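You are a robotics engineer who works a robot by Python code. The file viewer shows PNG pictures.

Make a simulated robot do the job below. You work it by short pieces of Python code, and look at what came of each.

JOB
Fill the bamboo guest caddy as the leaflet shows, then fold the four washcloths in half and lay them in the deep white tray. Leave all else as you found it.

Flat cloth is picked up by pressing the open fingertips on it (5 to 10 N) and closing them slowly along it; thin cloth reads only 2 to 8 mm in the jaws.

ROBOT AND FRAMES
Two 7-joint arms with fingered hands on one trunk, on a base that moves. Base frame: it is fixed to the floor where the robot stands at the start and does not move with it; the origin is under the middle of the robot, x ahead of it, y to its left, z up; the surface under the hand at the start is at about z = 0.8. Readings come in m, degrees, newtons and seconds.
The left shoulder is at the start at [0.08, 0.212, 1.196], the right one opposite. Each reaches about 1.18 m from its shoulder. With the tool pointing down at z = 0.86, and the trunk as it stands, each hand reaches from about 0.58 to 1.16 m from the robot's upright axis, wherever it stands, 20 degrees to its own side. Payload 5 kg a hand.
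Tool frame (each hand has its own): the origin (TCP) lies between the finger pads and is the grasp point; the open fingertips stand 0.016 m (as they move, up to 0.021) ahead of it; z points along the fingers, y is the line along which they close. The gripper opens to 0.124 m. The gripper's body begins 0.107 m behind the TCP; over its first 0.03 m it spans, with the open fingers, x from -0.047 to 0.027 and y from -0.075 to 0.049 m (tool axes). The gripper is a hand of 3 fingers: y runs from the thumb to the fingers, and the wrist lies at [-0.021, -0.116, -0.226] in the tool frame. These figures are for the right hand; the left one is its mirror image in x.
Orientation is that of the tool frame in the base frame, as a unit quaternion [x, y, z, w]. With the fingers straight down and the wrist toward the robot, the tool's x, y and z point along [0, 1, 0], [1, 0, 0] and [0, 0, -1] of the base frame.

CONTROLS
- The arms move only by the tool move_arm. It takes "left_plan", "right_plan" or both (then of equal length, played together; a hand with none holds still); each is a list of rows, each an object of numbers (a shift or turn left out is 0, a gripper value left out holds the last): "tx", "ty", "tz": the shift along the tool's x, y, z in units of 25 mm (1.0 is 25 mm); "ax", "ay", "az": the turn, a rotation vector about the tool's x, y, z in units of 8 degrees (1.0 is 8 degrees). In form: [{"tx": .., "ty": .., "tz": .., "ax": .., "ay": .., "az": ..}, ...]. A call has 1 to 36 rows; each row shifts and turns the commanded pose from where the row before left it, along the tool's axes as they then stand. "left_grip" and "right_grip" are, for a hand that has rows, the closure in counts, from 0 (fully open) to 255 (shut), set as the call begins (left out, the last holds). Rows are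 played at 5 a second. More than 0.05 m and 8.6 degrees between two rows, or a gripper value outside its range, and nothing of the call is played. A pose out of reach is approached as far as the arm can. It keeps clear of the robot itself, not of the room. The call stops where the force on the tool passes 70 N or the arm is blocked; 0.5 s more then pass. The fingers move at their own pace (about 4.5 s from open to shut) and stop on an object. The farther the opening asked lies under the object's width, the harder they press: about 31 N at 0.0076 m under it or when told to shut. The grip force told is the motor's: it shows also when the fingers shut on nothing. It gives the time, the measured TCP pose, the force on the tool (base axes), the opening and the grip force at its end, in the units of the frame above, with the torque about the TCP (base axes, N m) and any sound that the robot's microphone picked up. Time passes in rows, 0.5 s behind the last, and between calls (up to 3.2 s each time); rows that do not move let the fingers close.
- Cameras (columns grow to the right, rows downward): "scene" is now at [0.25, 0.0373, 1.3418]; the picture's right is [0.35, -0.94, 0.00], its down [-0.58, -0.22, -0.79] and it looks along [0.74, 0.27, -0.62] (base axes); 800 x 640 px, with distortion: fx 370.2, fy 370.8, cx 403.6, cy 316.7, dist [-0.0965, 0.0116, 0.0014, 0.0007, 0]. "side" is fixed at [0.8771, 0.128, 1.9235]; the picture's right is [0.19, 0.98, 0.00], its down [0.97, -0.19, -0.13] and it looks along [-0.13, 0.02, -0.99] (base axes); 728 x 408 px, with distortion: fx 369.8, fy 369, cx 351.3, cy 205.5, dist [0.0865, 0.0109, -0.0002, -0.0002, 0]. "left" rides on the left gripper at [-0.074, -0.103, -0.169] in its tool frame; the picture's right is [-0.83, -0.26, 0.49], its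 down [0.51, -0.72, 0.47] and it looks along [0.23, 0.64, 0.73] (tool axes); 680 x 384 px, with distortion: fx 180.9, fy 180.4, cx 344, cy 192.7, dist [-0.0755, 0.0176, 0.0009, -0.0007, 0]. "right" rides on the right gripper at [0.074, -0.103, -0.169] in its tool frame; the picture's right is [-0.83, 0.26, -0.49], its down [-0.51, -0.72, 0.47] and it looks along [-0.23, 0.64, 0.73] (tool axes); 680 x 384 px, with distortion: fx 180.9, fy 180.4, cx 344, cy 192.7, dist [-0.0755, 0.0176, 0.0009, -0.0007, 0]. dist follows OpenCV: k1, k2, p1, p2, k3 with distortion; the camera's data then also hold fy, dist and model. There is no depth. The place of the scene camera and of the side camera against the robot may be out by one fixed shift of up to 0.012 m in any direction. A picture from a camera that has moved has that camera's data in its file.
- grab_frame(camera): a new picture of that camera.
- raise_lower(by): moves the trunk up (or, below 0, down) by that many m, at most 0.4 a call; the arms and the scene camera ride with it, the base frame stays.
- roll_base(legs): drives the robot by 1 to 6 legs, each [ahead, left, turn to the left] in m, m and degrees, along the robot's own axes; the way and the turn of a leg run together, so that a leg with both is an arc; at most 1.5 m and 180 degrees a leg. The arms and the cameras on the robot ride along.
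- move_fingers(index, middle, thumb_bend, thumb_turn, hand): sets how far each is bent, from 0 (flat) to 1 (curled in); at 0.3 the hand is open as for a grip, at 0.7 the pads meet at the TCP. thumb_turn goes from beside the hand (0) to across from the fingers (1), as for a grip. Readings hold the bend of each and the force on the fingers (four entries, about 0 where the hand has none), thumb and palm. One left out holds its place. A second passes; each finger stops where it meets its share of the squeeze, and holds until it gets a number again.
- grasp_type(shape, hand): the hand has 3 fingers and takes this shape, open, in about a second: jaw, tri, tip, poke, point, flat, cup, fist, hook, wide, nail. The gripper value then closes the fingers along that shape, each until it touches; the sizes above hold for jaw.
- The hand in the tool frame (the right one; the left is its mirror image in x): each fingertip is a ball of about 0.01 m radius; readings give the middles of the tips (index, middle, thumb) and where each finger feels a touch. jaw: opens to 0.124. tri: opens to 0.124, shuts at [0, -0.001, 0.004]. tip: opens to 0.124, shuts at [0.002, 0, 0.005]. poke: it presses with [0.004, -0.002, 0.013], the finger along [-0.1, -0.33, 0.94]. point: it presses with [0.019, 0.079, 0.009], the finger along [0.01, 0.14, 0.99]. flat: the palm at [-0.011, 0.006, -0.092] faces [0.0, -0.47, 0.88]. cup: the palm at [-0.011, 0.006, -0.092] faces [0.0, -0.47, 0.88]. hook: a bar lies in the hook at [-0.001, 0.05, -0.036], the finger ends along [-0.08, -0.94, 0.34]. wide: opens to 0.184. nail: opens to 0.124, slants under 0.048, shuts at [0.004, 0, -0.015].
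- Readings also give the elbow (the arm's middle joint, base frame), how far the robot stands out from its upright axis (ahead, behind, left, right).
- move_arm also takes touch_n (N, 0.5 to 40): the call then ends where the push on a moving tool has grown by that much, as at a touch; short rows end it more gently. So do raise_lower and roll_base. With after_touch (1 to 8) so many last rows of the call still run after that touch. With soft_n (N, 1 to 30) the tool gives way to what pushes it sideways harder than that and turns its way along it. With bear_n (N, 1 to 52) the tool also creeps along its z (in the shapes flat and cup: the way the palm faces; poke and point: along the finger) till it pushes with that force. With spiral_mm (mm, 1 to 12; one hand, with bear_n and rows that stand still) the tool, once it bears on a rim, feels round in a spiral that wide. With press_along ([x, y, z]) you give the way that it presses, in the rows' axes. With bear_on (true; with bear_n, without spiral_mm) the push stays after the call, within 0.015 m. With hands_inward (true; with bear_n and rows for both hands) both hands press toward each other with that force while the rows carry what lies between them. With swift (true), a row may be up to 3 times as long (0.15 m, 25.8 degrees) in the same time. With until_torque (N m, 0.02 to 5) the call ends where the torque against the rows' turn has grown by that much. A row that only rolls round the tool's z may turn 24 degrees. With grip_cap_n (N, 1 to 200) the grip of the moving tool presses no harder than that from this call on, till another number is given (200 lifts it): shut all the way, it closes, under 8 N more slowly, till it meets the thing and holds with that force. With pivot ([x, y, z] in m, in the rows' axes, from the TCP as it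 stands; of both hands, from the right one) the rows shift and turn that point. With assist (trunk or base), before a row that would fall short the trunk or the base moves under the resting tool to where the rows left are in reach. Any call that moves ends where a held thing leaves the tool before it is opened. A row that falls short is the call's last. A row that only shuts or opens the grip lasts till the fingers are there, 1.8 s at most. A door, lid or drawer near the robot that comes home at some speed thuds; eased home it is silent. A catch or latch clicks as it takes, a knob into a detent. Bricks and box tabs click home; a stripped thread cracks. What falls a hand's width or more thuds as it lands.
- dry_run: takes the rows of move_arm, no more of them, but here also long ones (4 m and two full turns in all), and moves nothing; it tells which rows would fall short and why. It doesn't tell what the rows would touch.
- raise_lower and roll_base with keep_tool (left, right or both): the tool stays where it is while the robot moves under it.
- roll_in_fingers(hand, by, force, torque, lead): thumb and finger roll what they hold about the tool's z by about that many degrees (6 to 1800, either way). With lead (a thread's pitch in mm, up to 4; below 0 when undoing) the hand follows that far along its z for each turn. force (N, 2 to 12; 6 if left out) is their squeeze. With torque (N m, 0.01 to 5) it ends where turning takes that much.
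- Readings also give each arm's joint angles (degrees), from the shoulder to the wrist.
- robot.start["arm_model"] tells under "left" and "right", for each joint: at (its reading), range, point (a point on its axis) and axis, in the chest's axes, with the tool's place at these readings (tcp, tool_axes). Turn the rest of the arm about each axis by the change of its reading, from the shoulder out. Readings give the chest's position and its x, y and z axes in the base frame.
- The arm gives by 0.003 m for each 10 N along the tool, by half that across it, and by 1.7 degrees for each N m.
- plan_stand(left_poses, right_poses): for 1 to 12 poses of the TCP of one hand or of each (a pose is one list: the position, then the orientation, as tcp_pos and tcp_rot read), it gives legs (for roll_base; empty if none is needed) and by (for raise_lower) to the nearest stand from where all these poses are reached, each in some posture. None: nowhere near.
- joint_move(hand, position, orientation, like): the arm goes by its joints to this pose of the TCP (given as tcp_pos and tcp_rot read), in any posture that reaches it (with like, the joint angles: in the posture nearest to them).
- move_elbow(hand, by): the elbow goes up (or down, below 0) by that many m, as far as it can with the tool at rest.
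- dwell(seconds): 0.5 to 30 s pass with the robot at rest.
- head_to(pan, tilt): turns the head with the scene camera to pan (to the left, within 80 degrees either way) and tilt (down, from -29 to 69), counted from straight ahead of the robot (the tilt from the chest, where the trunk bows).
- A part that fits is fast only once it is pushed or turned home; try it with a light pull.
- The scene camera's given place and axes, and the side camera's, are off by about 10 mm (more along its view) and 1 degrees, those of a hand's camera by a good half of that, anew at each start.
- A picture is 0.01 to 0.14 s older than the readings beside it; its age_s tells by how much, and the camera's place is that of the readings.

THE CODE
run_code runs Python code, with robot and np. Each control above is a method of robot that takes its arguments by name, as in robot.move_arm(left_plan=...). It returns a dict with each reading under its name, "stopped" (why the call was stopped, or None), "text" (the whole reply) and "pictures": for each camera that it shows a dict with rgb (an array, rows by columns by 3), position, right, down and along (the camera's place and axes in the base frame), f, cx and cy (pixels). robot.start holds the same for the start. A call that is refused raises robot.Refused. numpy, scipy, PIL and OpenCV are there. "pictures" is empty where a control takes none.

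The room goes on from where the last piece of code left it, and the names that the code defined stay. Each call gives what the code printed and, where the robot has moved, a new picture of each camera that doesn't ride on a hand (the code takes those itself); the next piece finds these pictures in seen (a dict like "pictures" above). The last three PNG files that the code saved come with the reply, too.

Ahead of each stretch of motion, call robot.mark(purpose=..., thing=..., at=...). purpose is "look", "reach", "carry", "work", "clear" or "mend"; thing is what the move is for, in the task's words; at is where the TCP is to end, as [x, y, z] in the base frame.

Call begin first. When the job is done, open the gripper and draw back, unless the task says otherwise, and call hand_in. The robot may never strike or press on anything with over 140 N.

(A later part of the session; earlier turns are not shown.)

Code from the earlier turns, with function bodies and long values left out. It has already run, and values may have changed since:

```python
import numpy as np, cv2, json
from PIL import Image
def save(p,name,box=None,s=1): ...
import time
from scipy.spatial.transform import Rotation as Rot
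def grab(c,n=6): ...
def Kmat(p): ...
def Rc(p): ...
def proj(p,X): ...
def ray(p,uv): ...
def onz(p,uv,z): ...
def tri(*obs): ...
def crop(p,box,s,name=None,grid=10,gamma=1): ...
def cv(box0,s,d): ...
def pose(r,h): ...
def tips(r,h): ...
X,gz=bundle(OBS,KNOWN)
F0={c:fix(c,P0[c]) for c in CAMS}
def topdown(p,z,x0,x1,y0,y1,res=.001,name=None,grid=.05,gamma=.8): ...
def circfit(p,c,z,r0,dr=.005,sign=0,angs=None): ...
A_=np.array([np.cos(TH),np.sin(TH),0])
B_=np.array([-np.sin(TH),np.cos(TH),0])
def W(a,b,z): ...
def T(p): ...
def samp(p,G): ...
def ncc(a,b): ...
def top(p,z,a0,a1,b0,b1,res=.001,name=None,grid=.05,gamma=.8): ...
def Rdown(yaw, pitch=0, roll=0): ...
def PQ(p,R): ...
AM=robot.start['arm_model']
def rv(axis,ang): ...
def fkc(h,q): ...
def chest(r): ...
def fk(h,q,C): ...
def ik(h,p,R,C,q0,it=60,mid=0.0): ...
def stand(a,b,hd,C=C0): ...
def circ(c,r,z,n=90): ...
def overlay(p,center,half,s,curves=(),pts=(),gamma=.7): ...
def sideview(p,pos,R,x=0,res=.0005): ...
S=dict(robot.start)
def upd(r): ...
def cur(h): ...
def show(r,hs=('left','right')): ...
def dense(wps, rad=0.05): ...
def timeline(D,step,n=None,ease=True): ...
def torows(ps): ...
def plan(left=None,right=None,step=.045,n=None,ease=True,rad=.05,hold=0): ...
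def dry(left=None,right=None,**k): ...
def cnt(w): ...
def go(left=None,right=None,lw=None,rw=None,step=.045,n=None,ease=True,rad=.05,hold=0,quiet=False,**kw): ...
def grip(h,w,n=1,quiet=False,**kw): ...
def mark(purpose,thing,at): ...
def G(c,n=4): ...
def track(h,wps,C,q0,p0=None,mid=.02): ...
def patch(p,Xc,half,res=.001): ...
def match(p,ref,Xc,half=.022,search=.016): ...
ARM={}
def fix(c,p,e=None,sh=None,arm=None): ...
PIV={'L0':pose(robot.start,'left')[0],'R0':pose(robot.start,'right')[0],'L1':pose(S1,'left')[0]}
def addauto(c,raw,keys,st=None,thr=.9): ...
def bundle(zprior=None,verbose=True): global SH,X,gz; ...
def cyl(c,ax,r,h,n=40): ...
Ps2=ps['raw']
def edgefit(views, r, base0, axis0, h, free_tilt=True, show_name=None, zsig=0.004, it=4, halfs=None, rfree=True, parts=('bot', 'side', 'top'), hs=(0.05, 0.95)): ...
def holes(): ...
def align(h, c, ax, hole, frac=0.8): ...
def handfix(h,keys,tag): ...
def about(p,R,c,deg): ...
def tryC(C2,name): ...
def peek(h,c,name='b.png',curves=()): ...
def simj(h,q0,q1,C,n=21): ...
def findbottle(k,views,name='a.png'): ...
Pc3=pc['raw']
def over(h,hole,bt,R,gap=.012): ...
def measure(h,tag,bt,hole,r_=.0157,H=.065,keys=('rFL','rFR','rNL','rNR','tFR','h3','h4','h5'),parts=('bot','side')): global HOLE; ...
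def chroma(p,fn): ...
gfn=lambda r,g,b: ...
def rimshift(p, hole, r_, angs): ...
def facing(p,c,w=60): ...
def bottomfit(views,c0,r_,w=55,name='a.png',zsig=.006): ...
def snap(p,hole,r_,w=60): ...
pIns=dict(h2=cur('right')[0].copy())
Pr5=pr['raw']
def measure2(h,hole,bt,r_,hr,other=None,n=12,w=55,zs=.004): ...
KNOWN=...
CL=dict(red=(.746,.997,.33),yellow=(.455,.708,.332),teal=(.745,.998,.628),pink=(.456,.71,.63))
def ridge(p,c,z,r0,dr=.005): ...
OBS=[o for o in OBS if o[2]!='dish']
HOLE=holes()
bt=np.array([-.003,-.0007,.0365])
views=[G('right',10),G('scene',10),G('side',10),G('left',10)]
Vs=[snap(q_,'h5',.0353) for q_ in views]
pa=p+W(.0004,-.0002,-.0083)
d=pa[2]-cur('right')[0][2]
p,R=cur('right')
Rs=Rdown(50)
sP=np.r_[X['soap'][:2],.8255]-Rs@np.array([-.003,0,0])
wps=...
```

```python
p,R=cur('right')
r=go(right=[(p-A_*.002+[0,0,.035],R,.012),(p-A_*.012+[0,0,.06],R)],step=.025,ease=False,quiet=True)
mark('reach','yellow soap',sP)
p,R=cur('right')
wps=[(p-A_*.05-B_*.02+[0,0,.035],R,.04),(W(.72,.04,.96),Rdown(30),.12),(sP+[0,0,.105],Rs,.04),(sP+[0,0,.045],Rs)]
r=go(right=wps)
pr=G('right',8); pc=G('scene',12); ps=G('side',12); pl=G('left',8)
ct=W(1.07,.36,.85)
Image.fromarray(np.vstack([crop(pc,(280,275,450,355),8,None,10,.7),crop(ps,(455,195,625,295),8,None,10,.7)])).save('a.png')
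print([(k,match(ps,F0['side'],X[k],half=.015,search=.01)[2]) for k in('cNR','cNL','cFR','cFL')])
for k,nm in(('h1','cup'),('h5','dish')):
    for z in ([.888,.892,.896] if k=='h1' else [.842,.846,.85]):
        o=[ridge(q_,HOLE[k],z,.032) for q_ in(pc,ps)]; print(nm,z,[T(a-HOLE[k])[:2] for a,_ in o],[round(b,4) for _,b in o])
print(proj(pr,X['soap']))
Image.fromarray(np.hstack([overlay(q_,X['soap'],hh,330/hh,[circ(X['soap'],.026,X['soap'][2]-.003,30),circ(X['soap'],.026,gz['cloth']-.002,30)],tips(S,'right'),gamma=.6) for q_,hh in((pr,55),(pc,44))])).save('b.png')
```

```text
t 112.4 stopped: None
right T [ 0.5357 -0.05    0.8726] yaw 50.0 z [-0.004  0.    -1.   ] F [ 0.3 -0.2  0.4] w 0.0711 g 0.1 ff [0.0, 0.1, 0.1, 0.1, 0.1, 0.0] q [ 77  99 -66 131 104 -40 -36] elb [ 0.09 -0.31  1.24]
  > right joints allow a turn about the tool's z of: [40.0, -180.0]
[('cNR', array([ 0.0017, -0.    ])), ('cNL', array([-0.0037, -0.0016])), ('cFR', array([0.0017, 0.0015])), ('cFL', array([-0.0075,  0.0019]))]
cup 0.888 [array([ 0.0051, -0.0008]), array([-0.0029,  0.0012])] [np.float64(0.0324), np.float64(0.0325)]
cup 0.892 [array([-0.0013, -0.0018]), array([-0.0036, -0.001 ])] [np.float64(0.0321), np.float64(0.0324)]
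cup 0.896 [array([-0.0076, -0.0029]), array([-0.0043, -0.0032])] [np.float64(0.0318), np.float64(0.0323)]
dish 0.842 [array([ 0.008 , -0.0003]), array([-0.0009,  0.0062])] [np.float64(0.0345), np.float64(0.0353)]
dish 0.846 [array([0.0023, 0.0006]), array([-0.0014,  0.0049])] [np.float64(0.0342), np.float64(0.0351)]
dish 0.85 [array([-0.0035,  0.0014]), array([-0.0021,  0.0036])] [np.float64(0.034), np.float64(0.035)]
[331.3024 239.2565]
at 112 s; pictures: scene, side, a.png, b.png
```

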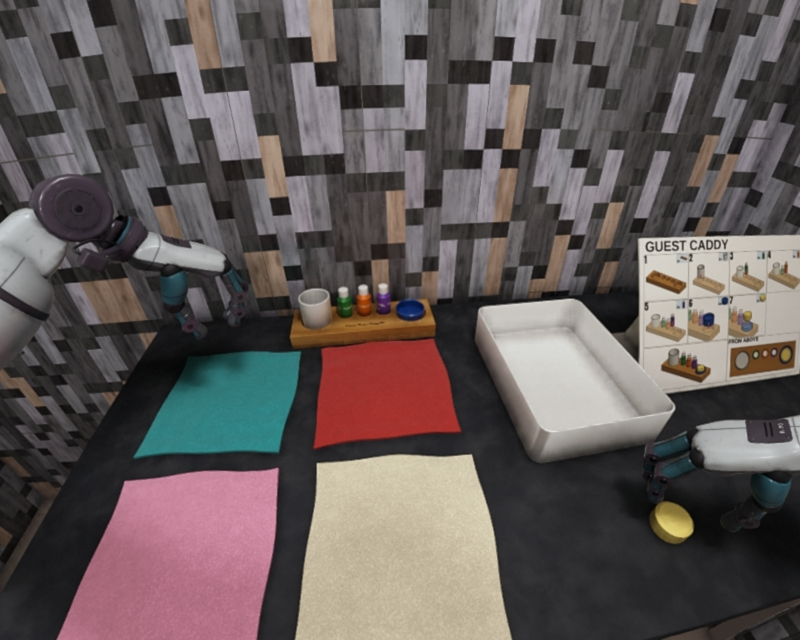

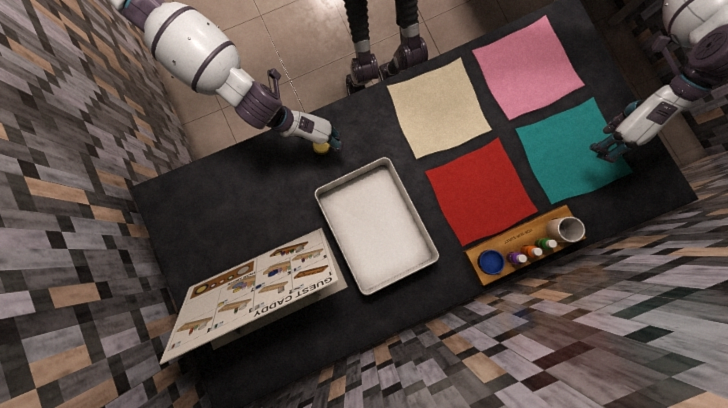

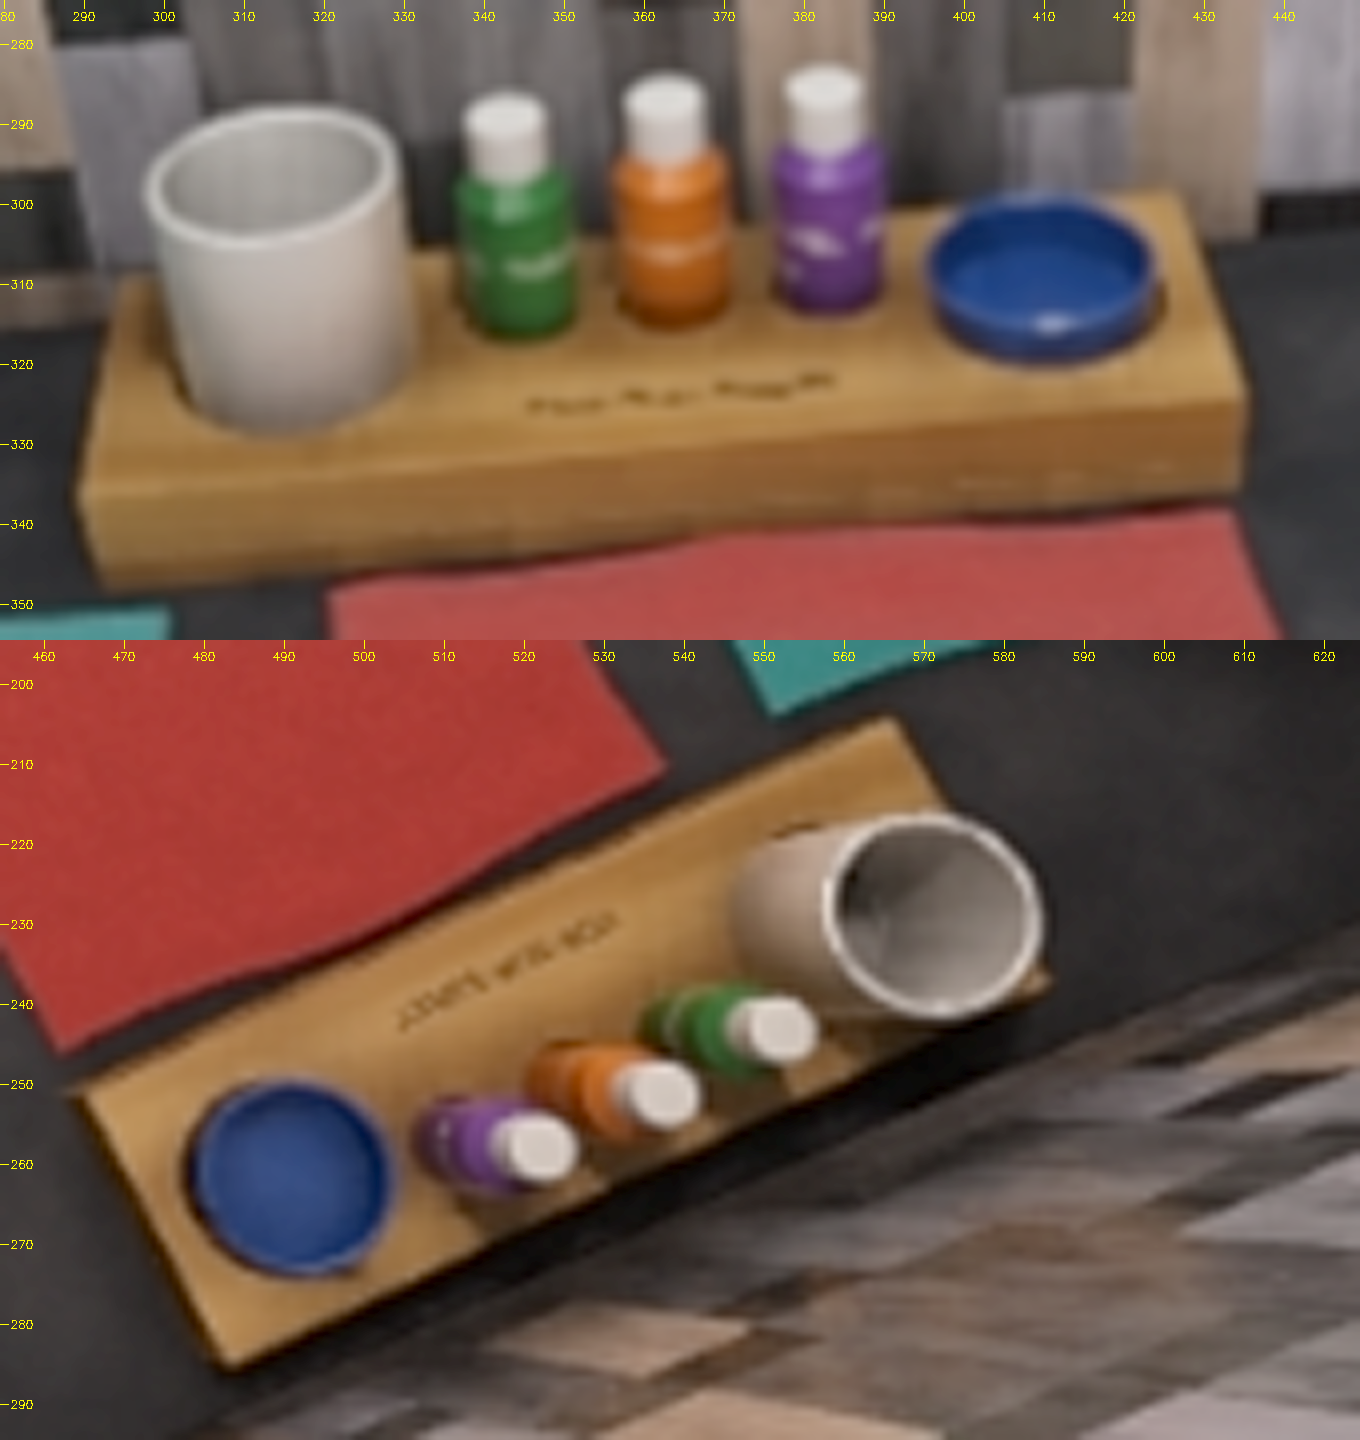

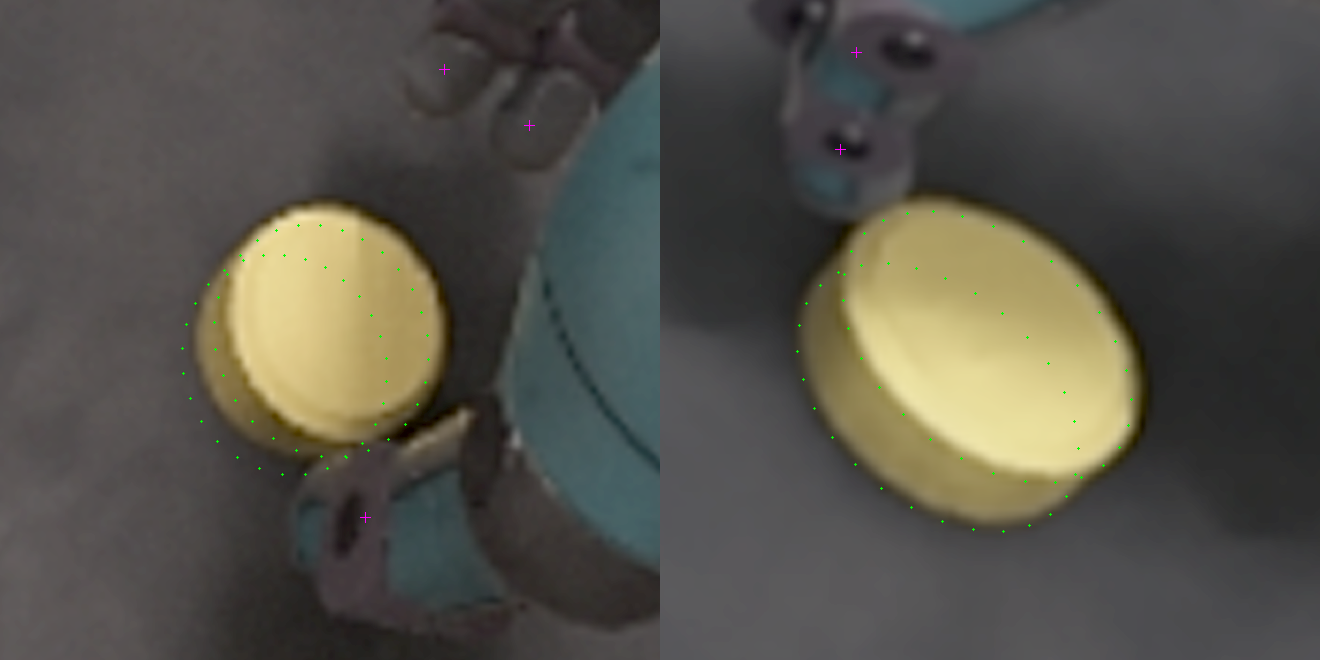

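```python
PIV['R7']=cur('right')[0]; tp=tips(S,'right'); u0=np.array([276,184]); uc=proj(pc,X['soap']); uc0=np.array([int(uc[0]-44),int(uc[1]-44)])
OBS+=[('right',pr['raw'],'soap',tuple(u0+np.array([336,321])/6),.6,'R7'),('scene',pc['raw'],'soap',tuple(uc0+np.array([993-660,333])/7.5),.7,None)]
addauto('right',pr['raw'],['yNR','yFR','yNL'],'R7',thr=.92)
KNOWN+=[('right',pr['raw'],tp[0],tuple(u0+np.array([444,74])/6),.7,'R7','R7'),('right',pr['raw'],tp[1],tuple(u0+np.array([534,124])/6),.8,'R7','R7'),('scene',pc['raw'],tp[0],tuple(uc0+np.array([848-660,165])/7.5),1.2,'R7',None)]
bundle(verbose=False); HOLE=holes(); print(T(ARM['R7'][:3]),T(X['soap']),gz)
st=X['soap']-ARM['R7'][:3]; print(T(st))
sP=np.r_[st[:2],st[2]-.0035]-Rs@np.array([-.003,0,0]); print(T(sP))
r=go(right=[(sP+[0,0,.03],Rs,.01),(sP,Rs)],step=.016)
if not r['stopped'] and np.linalg.norm(S['right_force'])<2:
    r=grip('right',0,n=2,grip_cap_n=7)
print(S['right_fingertips'])
prg=G('right',6); pc=G('scene',6); p,R=cur('right')
Image.fromarray(np.hstack([overlay(q_,p+[0,0,-.01],hh,330/hh,gamma=.55) for q_,hh in((prg,55),(pc,55))])).save('a.png')
```

```text
right yNR (0.96, array([0.0005, 0.0046])); right yFR (0.99, array([0.0022, 0.0057])); right yNL (0.3, array([-0.0023,  0.0097])); 
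[-0.0009 -0.0015 -0.0013] [ 0.5369 -0.0489  0.8249] {'bottle': np.float64(0.8882399994212394), 'caddy': np.float64(0.8313179533612606), 'cloth': np.float64(0.8032090632505545)}
[ 0.5378 -0.0474  0.8262]
[ 0.5355 -0.0455  0.8227]
t 113.7 stopped: None
right T [ 0.5356 -0.0457  0.8227] yaw 50.0 z [ 0.003  0.001 -1.   ] F [0.3 0.  0.4] w 0.0711 g 0.1 ff [0.0, 0.0, 0.1, 0.0, 0.0, 0.1] q [ 74  97 -68 130  99 -35 -35] elb [ 0.11 -0.32  1.22]
  > right joints allow a turn about the tool's z of: [50.0, -180.0]
t 115.5 stopped: None
right T [ 0.5357 -0.0459  0.8231] yaw 50.0 z [ 0.004 -0.002 -1.   ] F [0.3 0.2 0.1] w 0.0448 g 7.3 ff [3.5, 2.1, 0.1, 0.0, 5.7, 0.0] q [ 74  97 -68 130  99 -35 -35] elb [ 0.11 -0.32  1.22]
  > right joints allow a turn about the tool's z of: [50.0, -180.0]
[[0.0093, 0.0312, 0.0048], [-0.0167, 0.0309, 0.0049], [0.0002, -0.0345, 0.0044]]
at 116 s; pictures: scene, side, a.png
```

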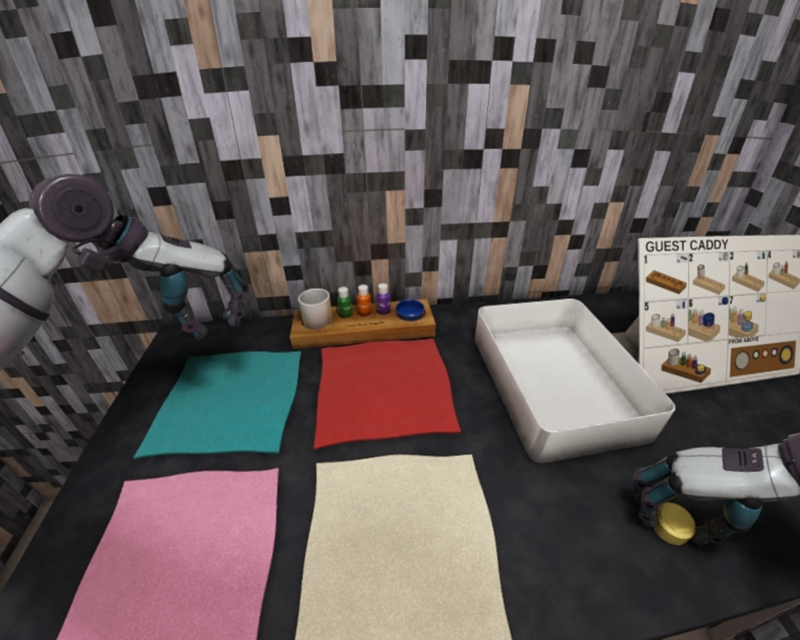

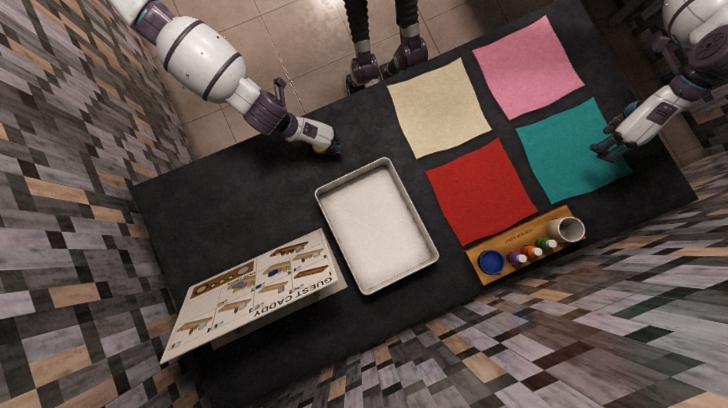

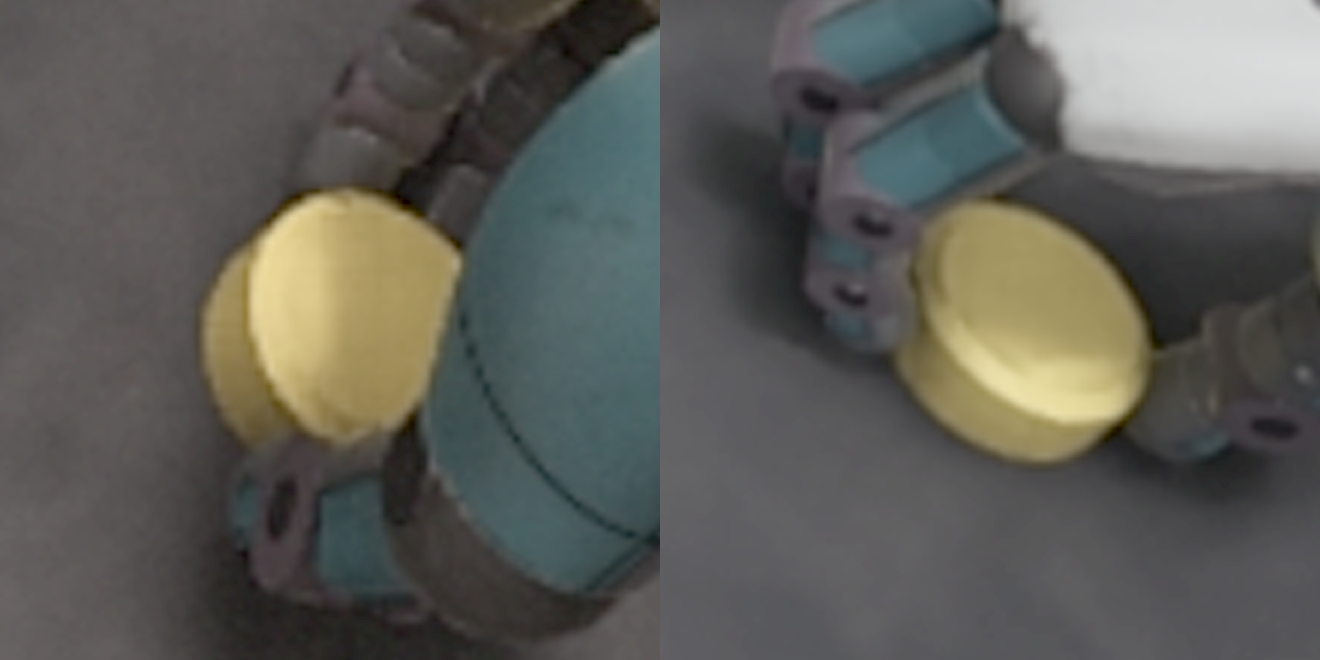

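```python
p,R=cur('right'); Rh=Rdown(-12); tgt=W(1.0678,.2528,.886)
wps=[(p+[0,0,.125],R,.06),(tgt+[0,0,.07]-A_*.08-B_*.05,Rdown(-5),.07),(tgt+[0,0,.025],Rh,.02),(tgt,Rh)]
dry(right=wps+[(tgt-[0,0,.025],Rh)])
mark('carry','yellow soap',tgt-[0,0,.017])
r=go(right=wps,step=.04)
print(S['right_fingertips'])
p,R=cur('right'); views=[G('right',10),G('scene',10),G('side',10),G('left',10)]
dc=HOLE['h5']+W(.0005,.002,0); dc[2]=.8455
Image.fromarray(np.hstack([overlay(q_,dc+[0,0,.01],hh,180/hh,[circ(dc,.0325,dc[2],30)],gamma=.55) for q_ in views for hh in[.06*q_['f']/np.linalg.norm(q_['position']-HOLE['h5'])//1]])).save('b.png')
yv=[chroma(q_,lambda r,g,b:1.5*((r+g)/2-b)) for q_ in views]
x,e=bottomfit(views[1:3],dc+[0,0,.011],.025,w=70,zsig=.002); print(T(x-dc),e)
```

```text
dry 20 rows: every row is in reach
right fingertips at the last pose, as now bent (base frame): [[1.002, 0.52, 0.855], [1.003, 0.495, 0.854], [0.937, 0.508, 0.856]]
t 120.2 stopped: None
right T [1.0679 0.2537 0.8852] yaw -12.0 z [-0.005 -0.003 -1.   ] F [-0.  -0.2 -0.1] w 0.0434 g 6.5 ff [3.9, 2.3, 0.0, 0.0, 6.6, 0.1] q [100  17 -66  71  36 -78  54] elb [ 0.6  -0.    1.05]
  > right joints allow a turn about the tool's z of: [80.0, -100.0]
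[[0.0087, 0.0294, 0.0049], [-0.0167, 0.0309, 0.0049], [0.0002, -0.0345, 0.0044]]
[-0.0035  0.0008  0.015 ] 2.1040716490815115
at 120 s; pictures: scene, side, b.png, a.png
```

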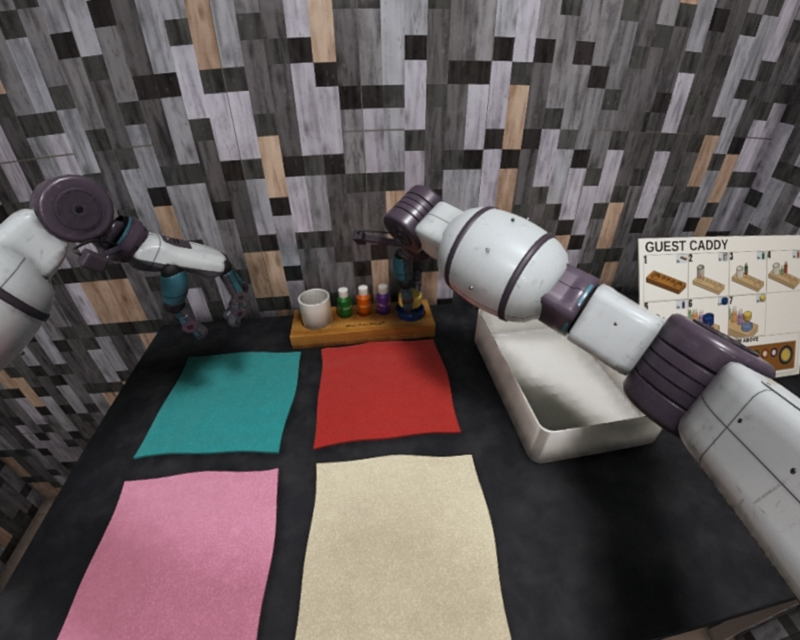

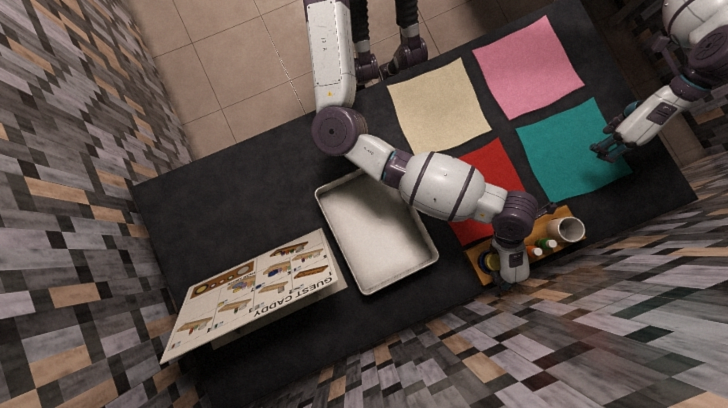

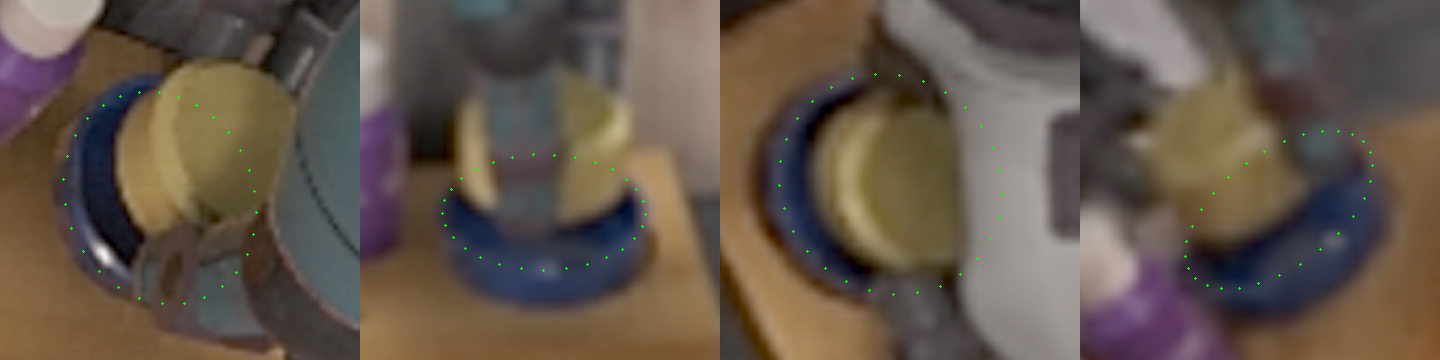

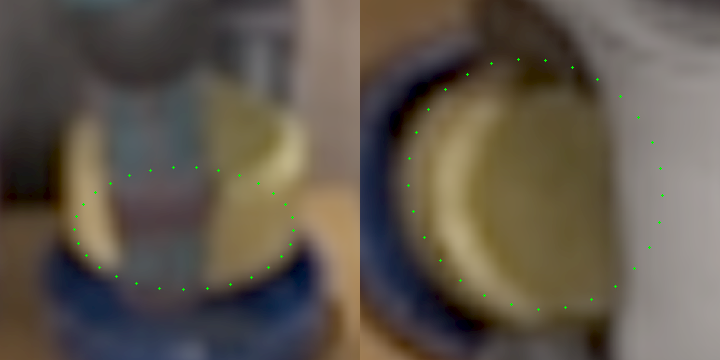

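```python
p,R=cur('right'); pa=p+W(.0015,-.0013,0)
pl_=plan(right=[(pa-[0,0,.005],R,.002),(pa-[0,0,.03],R)],step=.0025,ease=False)['right_plan']+[dict(tz=-.04)]
r=upd(robot.move_arm(right_plan=pl_,touch_n=2,after_touch=1)); show(r,['right'])
print(T(cur('right')[0]-pa))
_=peek('right',HOLE['h5']+[0,0,.02])
```

```text
t 123.0 stopped: None
right T [1.0694 0.2522 0.8697] yaw -12.0 z [-0.002 -0.004 -1.   ] F [ 0.2 -0.1 -0.3] w 0.0434 g 6.8 ff [3.9, 2.3, 0.1, 0.1, 6.7, 0.1] q [100  17 -67  71  36 -76  54] elb [ 0.6  -0.    1.05]
  > right joints allow a turn about the tool's z of: [80.0, -100.0]
  > a touch in row 9; it went on from row 14
[-0.     -0.0002 -0.0155]
at 123 s; pictures: scene, side, b.png
```

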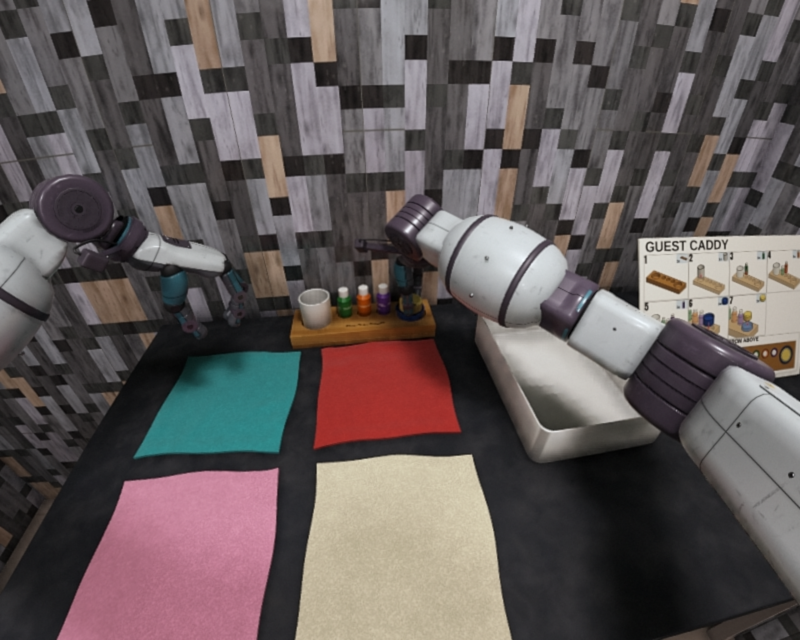

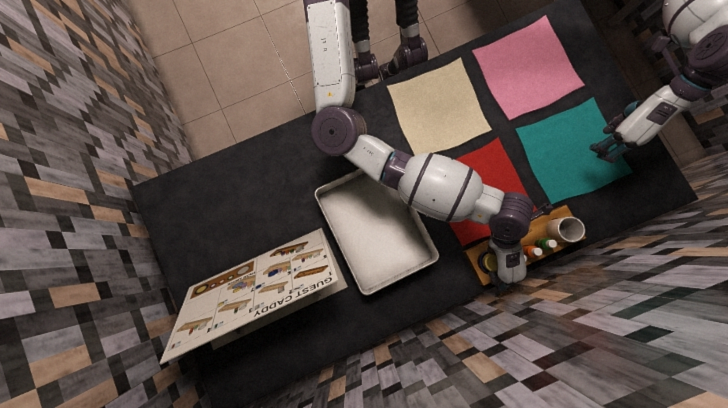

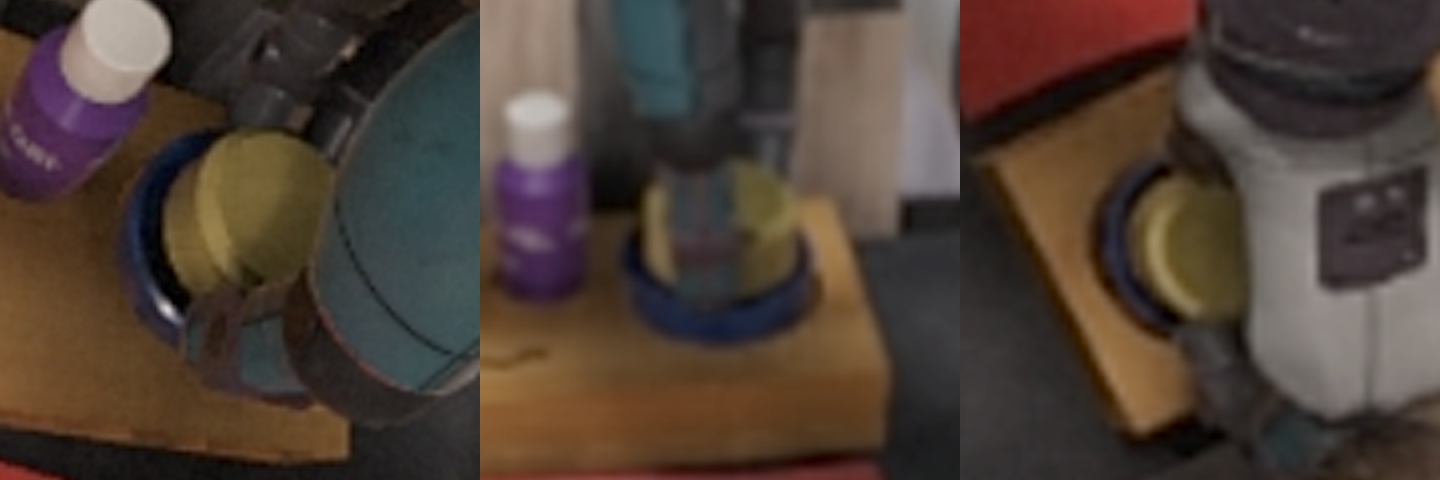

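```python
p,R=cur('right')
mark('clear','yellow soap',p+[0,0,.09]-A_*.06)
r=grip('right',.058)
r=go(right=[(p-A_*.001+[0,0,.035],R,.015),(W(1.0,.235,.965),Rdown(0))],step=.035)
pr=G('right',8); pc=G('scene',8); ps=G('side',8); pl=G('left',8)
Image.fromarray(np.hstack([overlay(q_,HOLE['h5']+[0,0,.015],hh,180/hh,gamma=.55) for q_ in(pr,pc,ps,pl) for hh in[.07*q_['f']/np.linalg.norm(q_['position']-HOLE['h5'])//1]])).save('b.png')
```

```text
t 124.5 stopped: None
right T [1.0694 0.2522 0.8702] yaw -12.0 z [-0.002 -0.004 -1.   ] F [ 0.1 -0.3  0. ] w 0.0571 g 0.0 ff [0.0, 0.1, 0.1, 0.0, 0.1, 0.0] q [100  17 -67  71  36 -76  54] elb [ 0.6  -0.    1.05]
  > right joints allow a turn about the tool's z of: [80.0, -100.0]
t 126.2 stopped: None
right T [1.0001 0.2348 0.9645] yaw -0.1 z [-0.003  0.    -1.   ] F [ 0.3 -0.2 -0.1] w 0.058 g 0.0 ff [0.0, 0.0, 0.0, 0.0, 0.1, 0.0] q [102  26 -63  87  45 -81  46] elb [ 0.57 -0.08  1.07]
  > right joints allow a turn about the tool's z of: [130.0, -130.0]
at 126 s; pictures: scene, side, b.png
```

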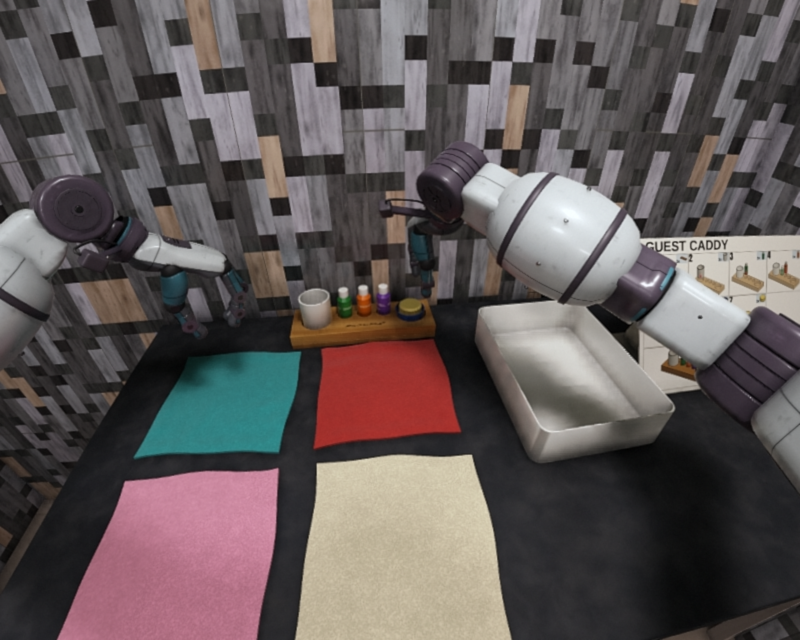

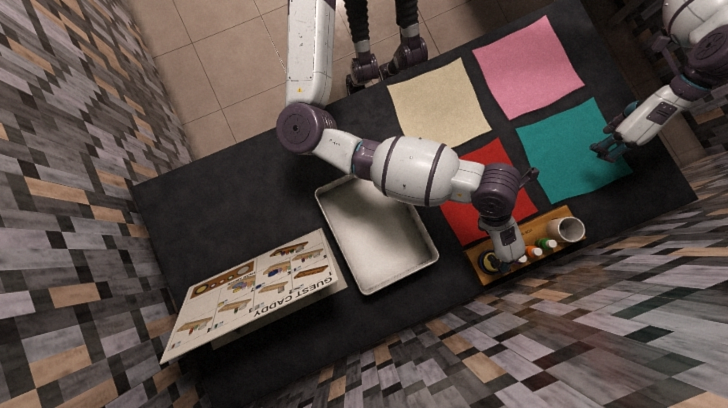

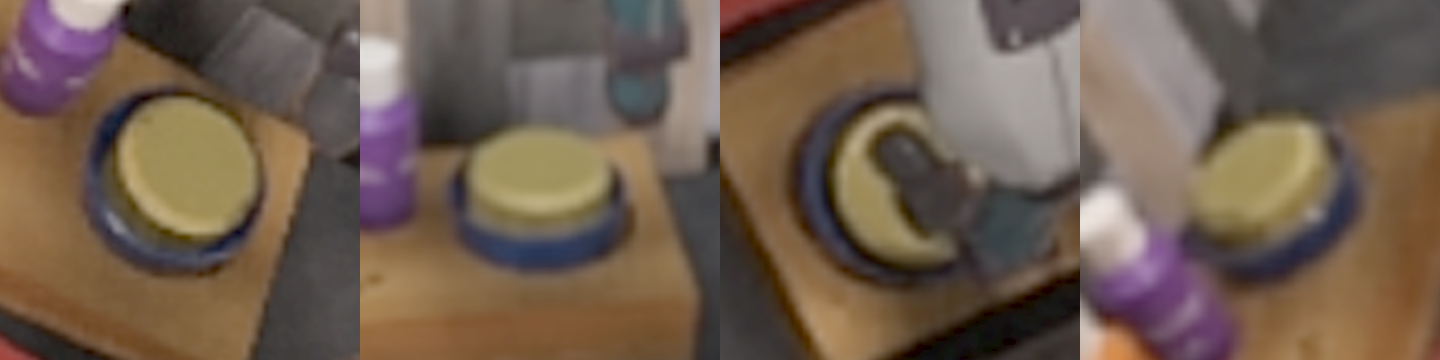

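```python
Pc5=pc['raw']; Ps5=ps['raw']
ims=[top(q_,z,.62,1.05,-.17,.17,.0007) for q_,z in((fix('side',Ps2),.806),(F0['right'],.806),(fix('side',Ps2),.885))]
Image.fromarray(np.hstack(ims)).save('a.png')
Pc3f=fix('scene',Pc3)
print('leaflet top left',T(tri((F0['side'],(337.3,279.5)),(Pc3f,(638.5,237.5)))[0]))
p5=fix('right',Pr5); rb=np.r_[S['robot x, y, heading'][:2],0]; hd=np.radians(S['robot x, y, heading'][2]); fw=np.array([np.cos(hd),np.sin(hd),0]); lf=np.array([-np.sin(hd),np.cos(hd),0])
for nm,uv,y in[('knee R',(243,122),-.09),('thigh R',(165,0),-.09),('knee L',(402,95),.09),('thigh L',(362,0),.09),('ankle R',(447,352),-.09)]:
    d=ray(p5,(uv[0]/2.2,uv[1]/2.2)); t=(y-(p5['position']-rb)@lf)/(d@lf); Q=p5['position']+t*d-rb; print(nm,round(Q@fw,3),round(Q[2],3))
print(S['stands out'],S['trunk travel left (down, up)'],T(np.array(S['chest position'])))
def ik(h,p,R,C,q0,it=60,mid=0.0,marg=2):
    pc=C[1].T@(np.array(p)-C[0]); Rc_=C[1].T@R; q=np.array(q0,float); rg=np.array(AM[h]['range']); lo,hi=rg[:,0]+marg,rg[:,1]-marg
    q=np.clip(q,lo,hi)
    for k in range(it):
        pp,RR,pts,axs=fkc(h,q); E=Rc_@RR.T
        e=np.r_[pc-pp,.3*cv2.Rodrigues(E)[0].ravel()]
        if np.linalg.norm(e)<1e-4 and (mid==0 or k>it//2): break
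        J0=np.vstack([np.cross(axs,pp-pts).T,.3*axs.T]); free=np.ones(7)
        u=(q-rg.mean(1))/((rg[:,1]-rg[:,0])/2); z=-mid*u**5*(k<it//2)
        for _ in range(3):
            J=J0*free; Ji=J.T@np.linalg.inv(J@J.T+2e-4*np.eye(6)); dq=Ji@e+(np.diag(free)-Ji@J)@(z*free)
            bad=((q<=lo+1e-6)&(dq<0))|((q>=hi-1e-6)&(dq>0))
            if not bad.any(): break
            free[bad]=0
        dq*=min(1,.3/max(1e-9,np.abs(dq).max())); q=np.clip(q+np.degrees(dq),lo,hi)
    return q,np.linalg.norm(e)
def poses(yl,yr,names):
    o=[]
    for k in names:
        for z in(.82,1.03):
            o+=[(k,'left',W(CL[k][1]-.025,CL[k][2],z),Rdown(yl)),(k,'right',W(CL[k][0]+.025,CL[k][2],z),Rdown(yr))]
    for b,z in((-.04,.825),(.08,1.03)): o+=[('tray','left',W(.935,b,z),Rdown(yl)),('tray','right',W(.73,b,z),Rdown(yr))]
    return o
def evalstand(st,ps_,marg=3):
    C=stand(*st); out=[]
    for k,h,p,R in ps_:
        q,e=ik(h,p,R,C,[85,35,-45,90,80,-75,0],it=40,marg=marg); out.append((k,h,e,q))
    return out
t0=time.time()
for yl,yr in[(-80,80)]:
    ps_=poses(yl,yr,list(CL)); res_=[]
    for a in(.1,.16,.22,.28):
        for b in(.1,.2,.3,.4,.5):
            for hd_ in(-25,-10,5,20):
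                o=evalstand((a,b,hd_),ps_); bad=sorted({k+h[0] for k,h,e,q in o if e>.003}); res_.append((len(bad),round(sum(e for *_,e,q in o),3),(a,b,hd_),bad))
    for x in sorted(res_)[:22]: print(x)
print(time.time()-t0)
```

```text
leaflet top left [ 0.9205 -0.1554  1.0631]
knee R 0.013 0.743
thigh R 0.011 0.815
knee L -0.009 0.729
thigh L -0.035 0.804
ankle R 0.185 0.557
[0.98, 0.27, 0.7, 0.49] [-0.391, 0.172] [0.1815 0.3706 1.2069]
(0, np.float64(0.0), (0.1, 0.4, -25), [])
(0, np.float64(0.0), (0.1, 0.5, -25), [])
(0, np.float64(0.0), (0.16, 0.1, 5), [])
(1, np.float64(0.005), (0.1, 0.3, -10), ['yellowr'])
(1, np.float64(0.009), (0.1, 0.2, -10), ['tealr'])
(1, np.float64(0.011), (0.1, 0.2, 5), ['yellowr'])
(1, np.float64(0.017), (0.1, 0.1, 5), ['teall'])
(1, np.float64(0.023), (0.16, 0.5, -25), ['yellowr'])
(1, np.float64(0.026), (0.1, 0.4, -10), ['yellowr'])
(1, np.float64(0.027), (0.16, 0.4, -25), ['yellowr'])
(1, np.float64(0.039), (0.16, 0.1, 20), ['yellowr'])
(1, np.float64(0.071), (0.16, 0.2, 5), ['yellowr'])
(1, np.float64(0.072), (0.16, 0.3, -10), ['yellowr'])
(1, np.float64(0.078), (0.1, 0.3, 5), ['yellowr'])
(1, np.float64(0.098), (0.1, 0.1, 20), ['teall'])
(1, np.float64(0.114), (0.16, 0.4, -10), ['yellowr'])
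(1, np.float64(0.131), (0.22, 0.2, 5), ['yellowr'])
(1, np.float64(0.14), (0.1, 0.3, -25), ['tealr'])
(1, np.float64(0.157), (0.16, 0.2, 20), ['yellowr'])
(1, np.float64(0.158), (0.16, 0.3, 5), ['yellowr'])
(1, np.float64(0.2), (0.22, 0.4, -10), ['yellowr'])
(1, np.float64(0.214), (0.22, 0.2, 20), ['yellowr'])
3.9696643352508545
at 126 s; pictures: a.png
```

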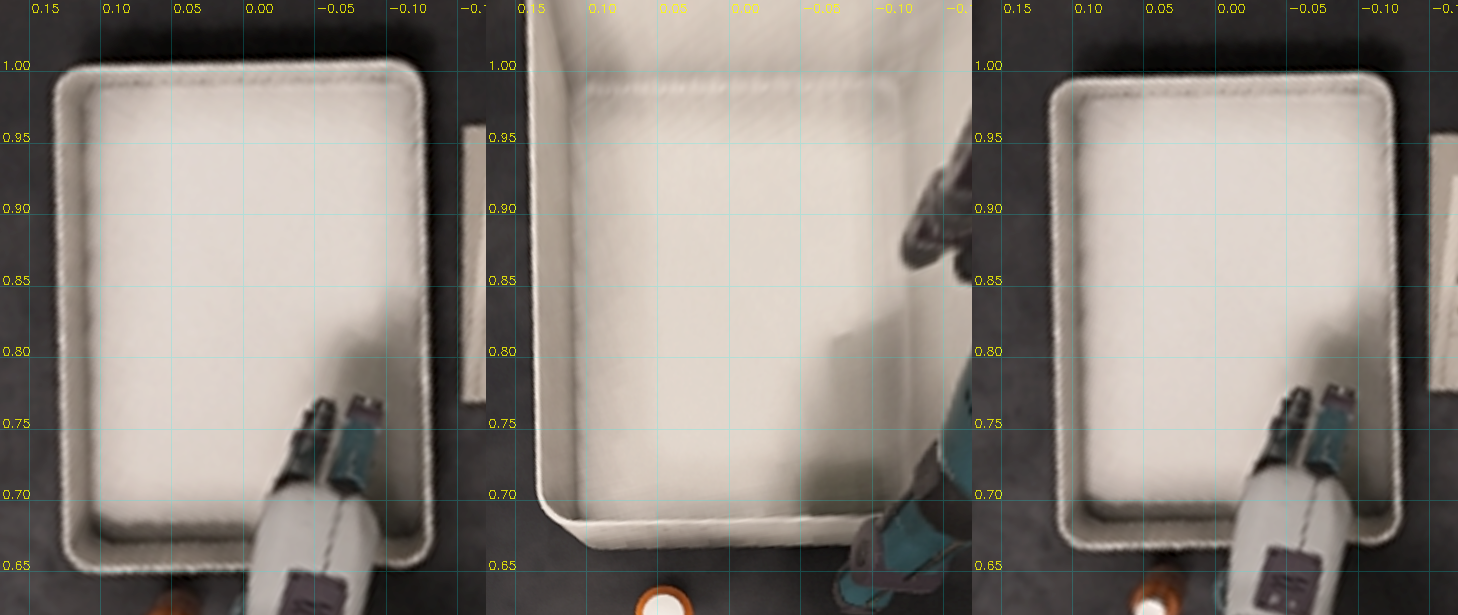

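```python
def curstand():
    ch=np.array(S['chest position']); ax=np.array(S['chest axes'])[1]; hd=np.degrees(np.arctan2(-ax[0],ax[1])); b=ch-.0627*np.array([np.cos(np.radians(hd)),np.sin(np.radians(hd)),0]); t=T(b); return t[0],t[1],hd-14.3
def xf(st):
    a0,b0,h0=curstand(); Q=Rot.from_euler('z',h0-st[2],degrees=True).as_matrix()
    return lambda p,R:(W(a0,b0,0)+Q@(p-W(st[0],st[1],0)),Q@R)
def dry_at(st,L,Rr):
    f=xf(st)
    r=robot.dry_run(left_plan=torows([cur('left')]+[f(*w[:2]) for w in L]),right_plan=torows([cur('right')]+[f(*w[:2]) for w in Rr]))
    return ' | '.join(l[:230] for l in r['text'].split('\n') if 'fingertips' not in l)
def seq(k,yl,yr):
    a0,a1,b=CL[k]; m=(a0+a1)/2; d=(a1-a0)/2-.025
    fw=.06 if m<.7 else 0
    mids=[(m+fw,b,.93),(m,b,.87),(m,b,.82),(m+fw,b,.955),(.832,.2,1.03),(.832,.085,1.03),(.832,.085,.93),(.832,-.04,.825),(.832,-.04,.93)]
    return [(W(a+d,b_,z),Rdown(yl)) for a,b_,z in mids],[(W(a-d,b_,z),Rdown(yr)) for a,b_,z in mids]
print(curstand())
for st in[(.122,.379,-22),(.1,.4,-25),(.12,.3,-14),(.14,.2,-5),(.16,.12,5),(.10,.45,-25)]:
    for k in CL:
        print(st,k,dry_at(st,*seq(k,-78,78)))
```

```text
(np.float64(0.11925491372564562), np.float64(0.3784972813230472), np.float64(-7.269500566196325))
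(0.122, 0.379, -22) red every row is in reach
(0.122, 0.379, -22) yellow every row is in reach
(0.122, 0.379, -22) teal every row is in reach
(0.122, 0.379, -22) pink every row is in reach
(0.1, 0.4, -25) red every row is in reach
(0.1, 0.4, -25) yellow every row is in reach
(0.1, 0.4, -25) teal every row is in reach
(0.1, 0.4, -25) pink every row is in reach
(0.12, 0.3, -14) red every row is in reach
(0.12, 0.3, -14) yellow every row is in reach
(0.12, 0.3, -14) teal every row is in reach
(0.12, 0.3, -14) pink every row is in reach
(0.14, 0.2, -5) red every row is in reach
(0.14, 0.2, -5) yellow every row is in reach
(0.14, 0.2, -5) teal every row is in reach
(0.14, 0.2, -5) pink every row is in reach
(0.16, 0.12, 5) red every row is in reach
(0.16, 0.12, 5) yellow every row is in reach
(0.16, 0.12, 5) teal every row is in reach
(0.16, 0.12, 5) pink every row is in reach
(0.1, 0.45, -25) red every row is in reach
(0.1, 0.45, -25) yellow every row is in reach
(0.1, 0.45, -25) teal every row is in reach
(0.1, 0.45, -25) pink every row is in reach
at 126 s; pictures: scene, side
```

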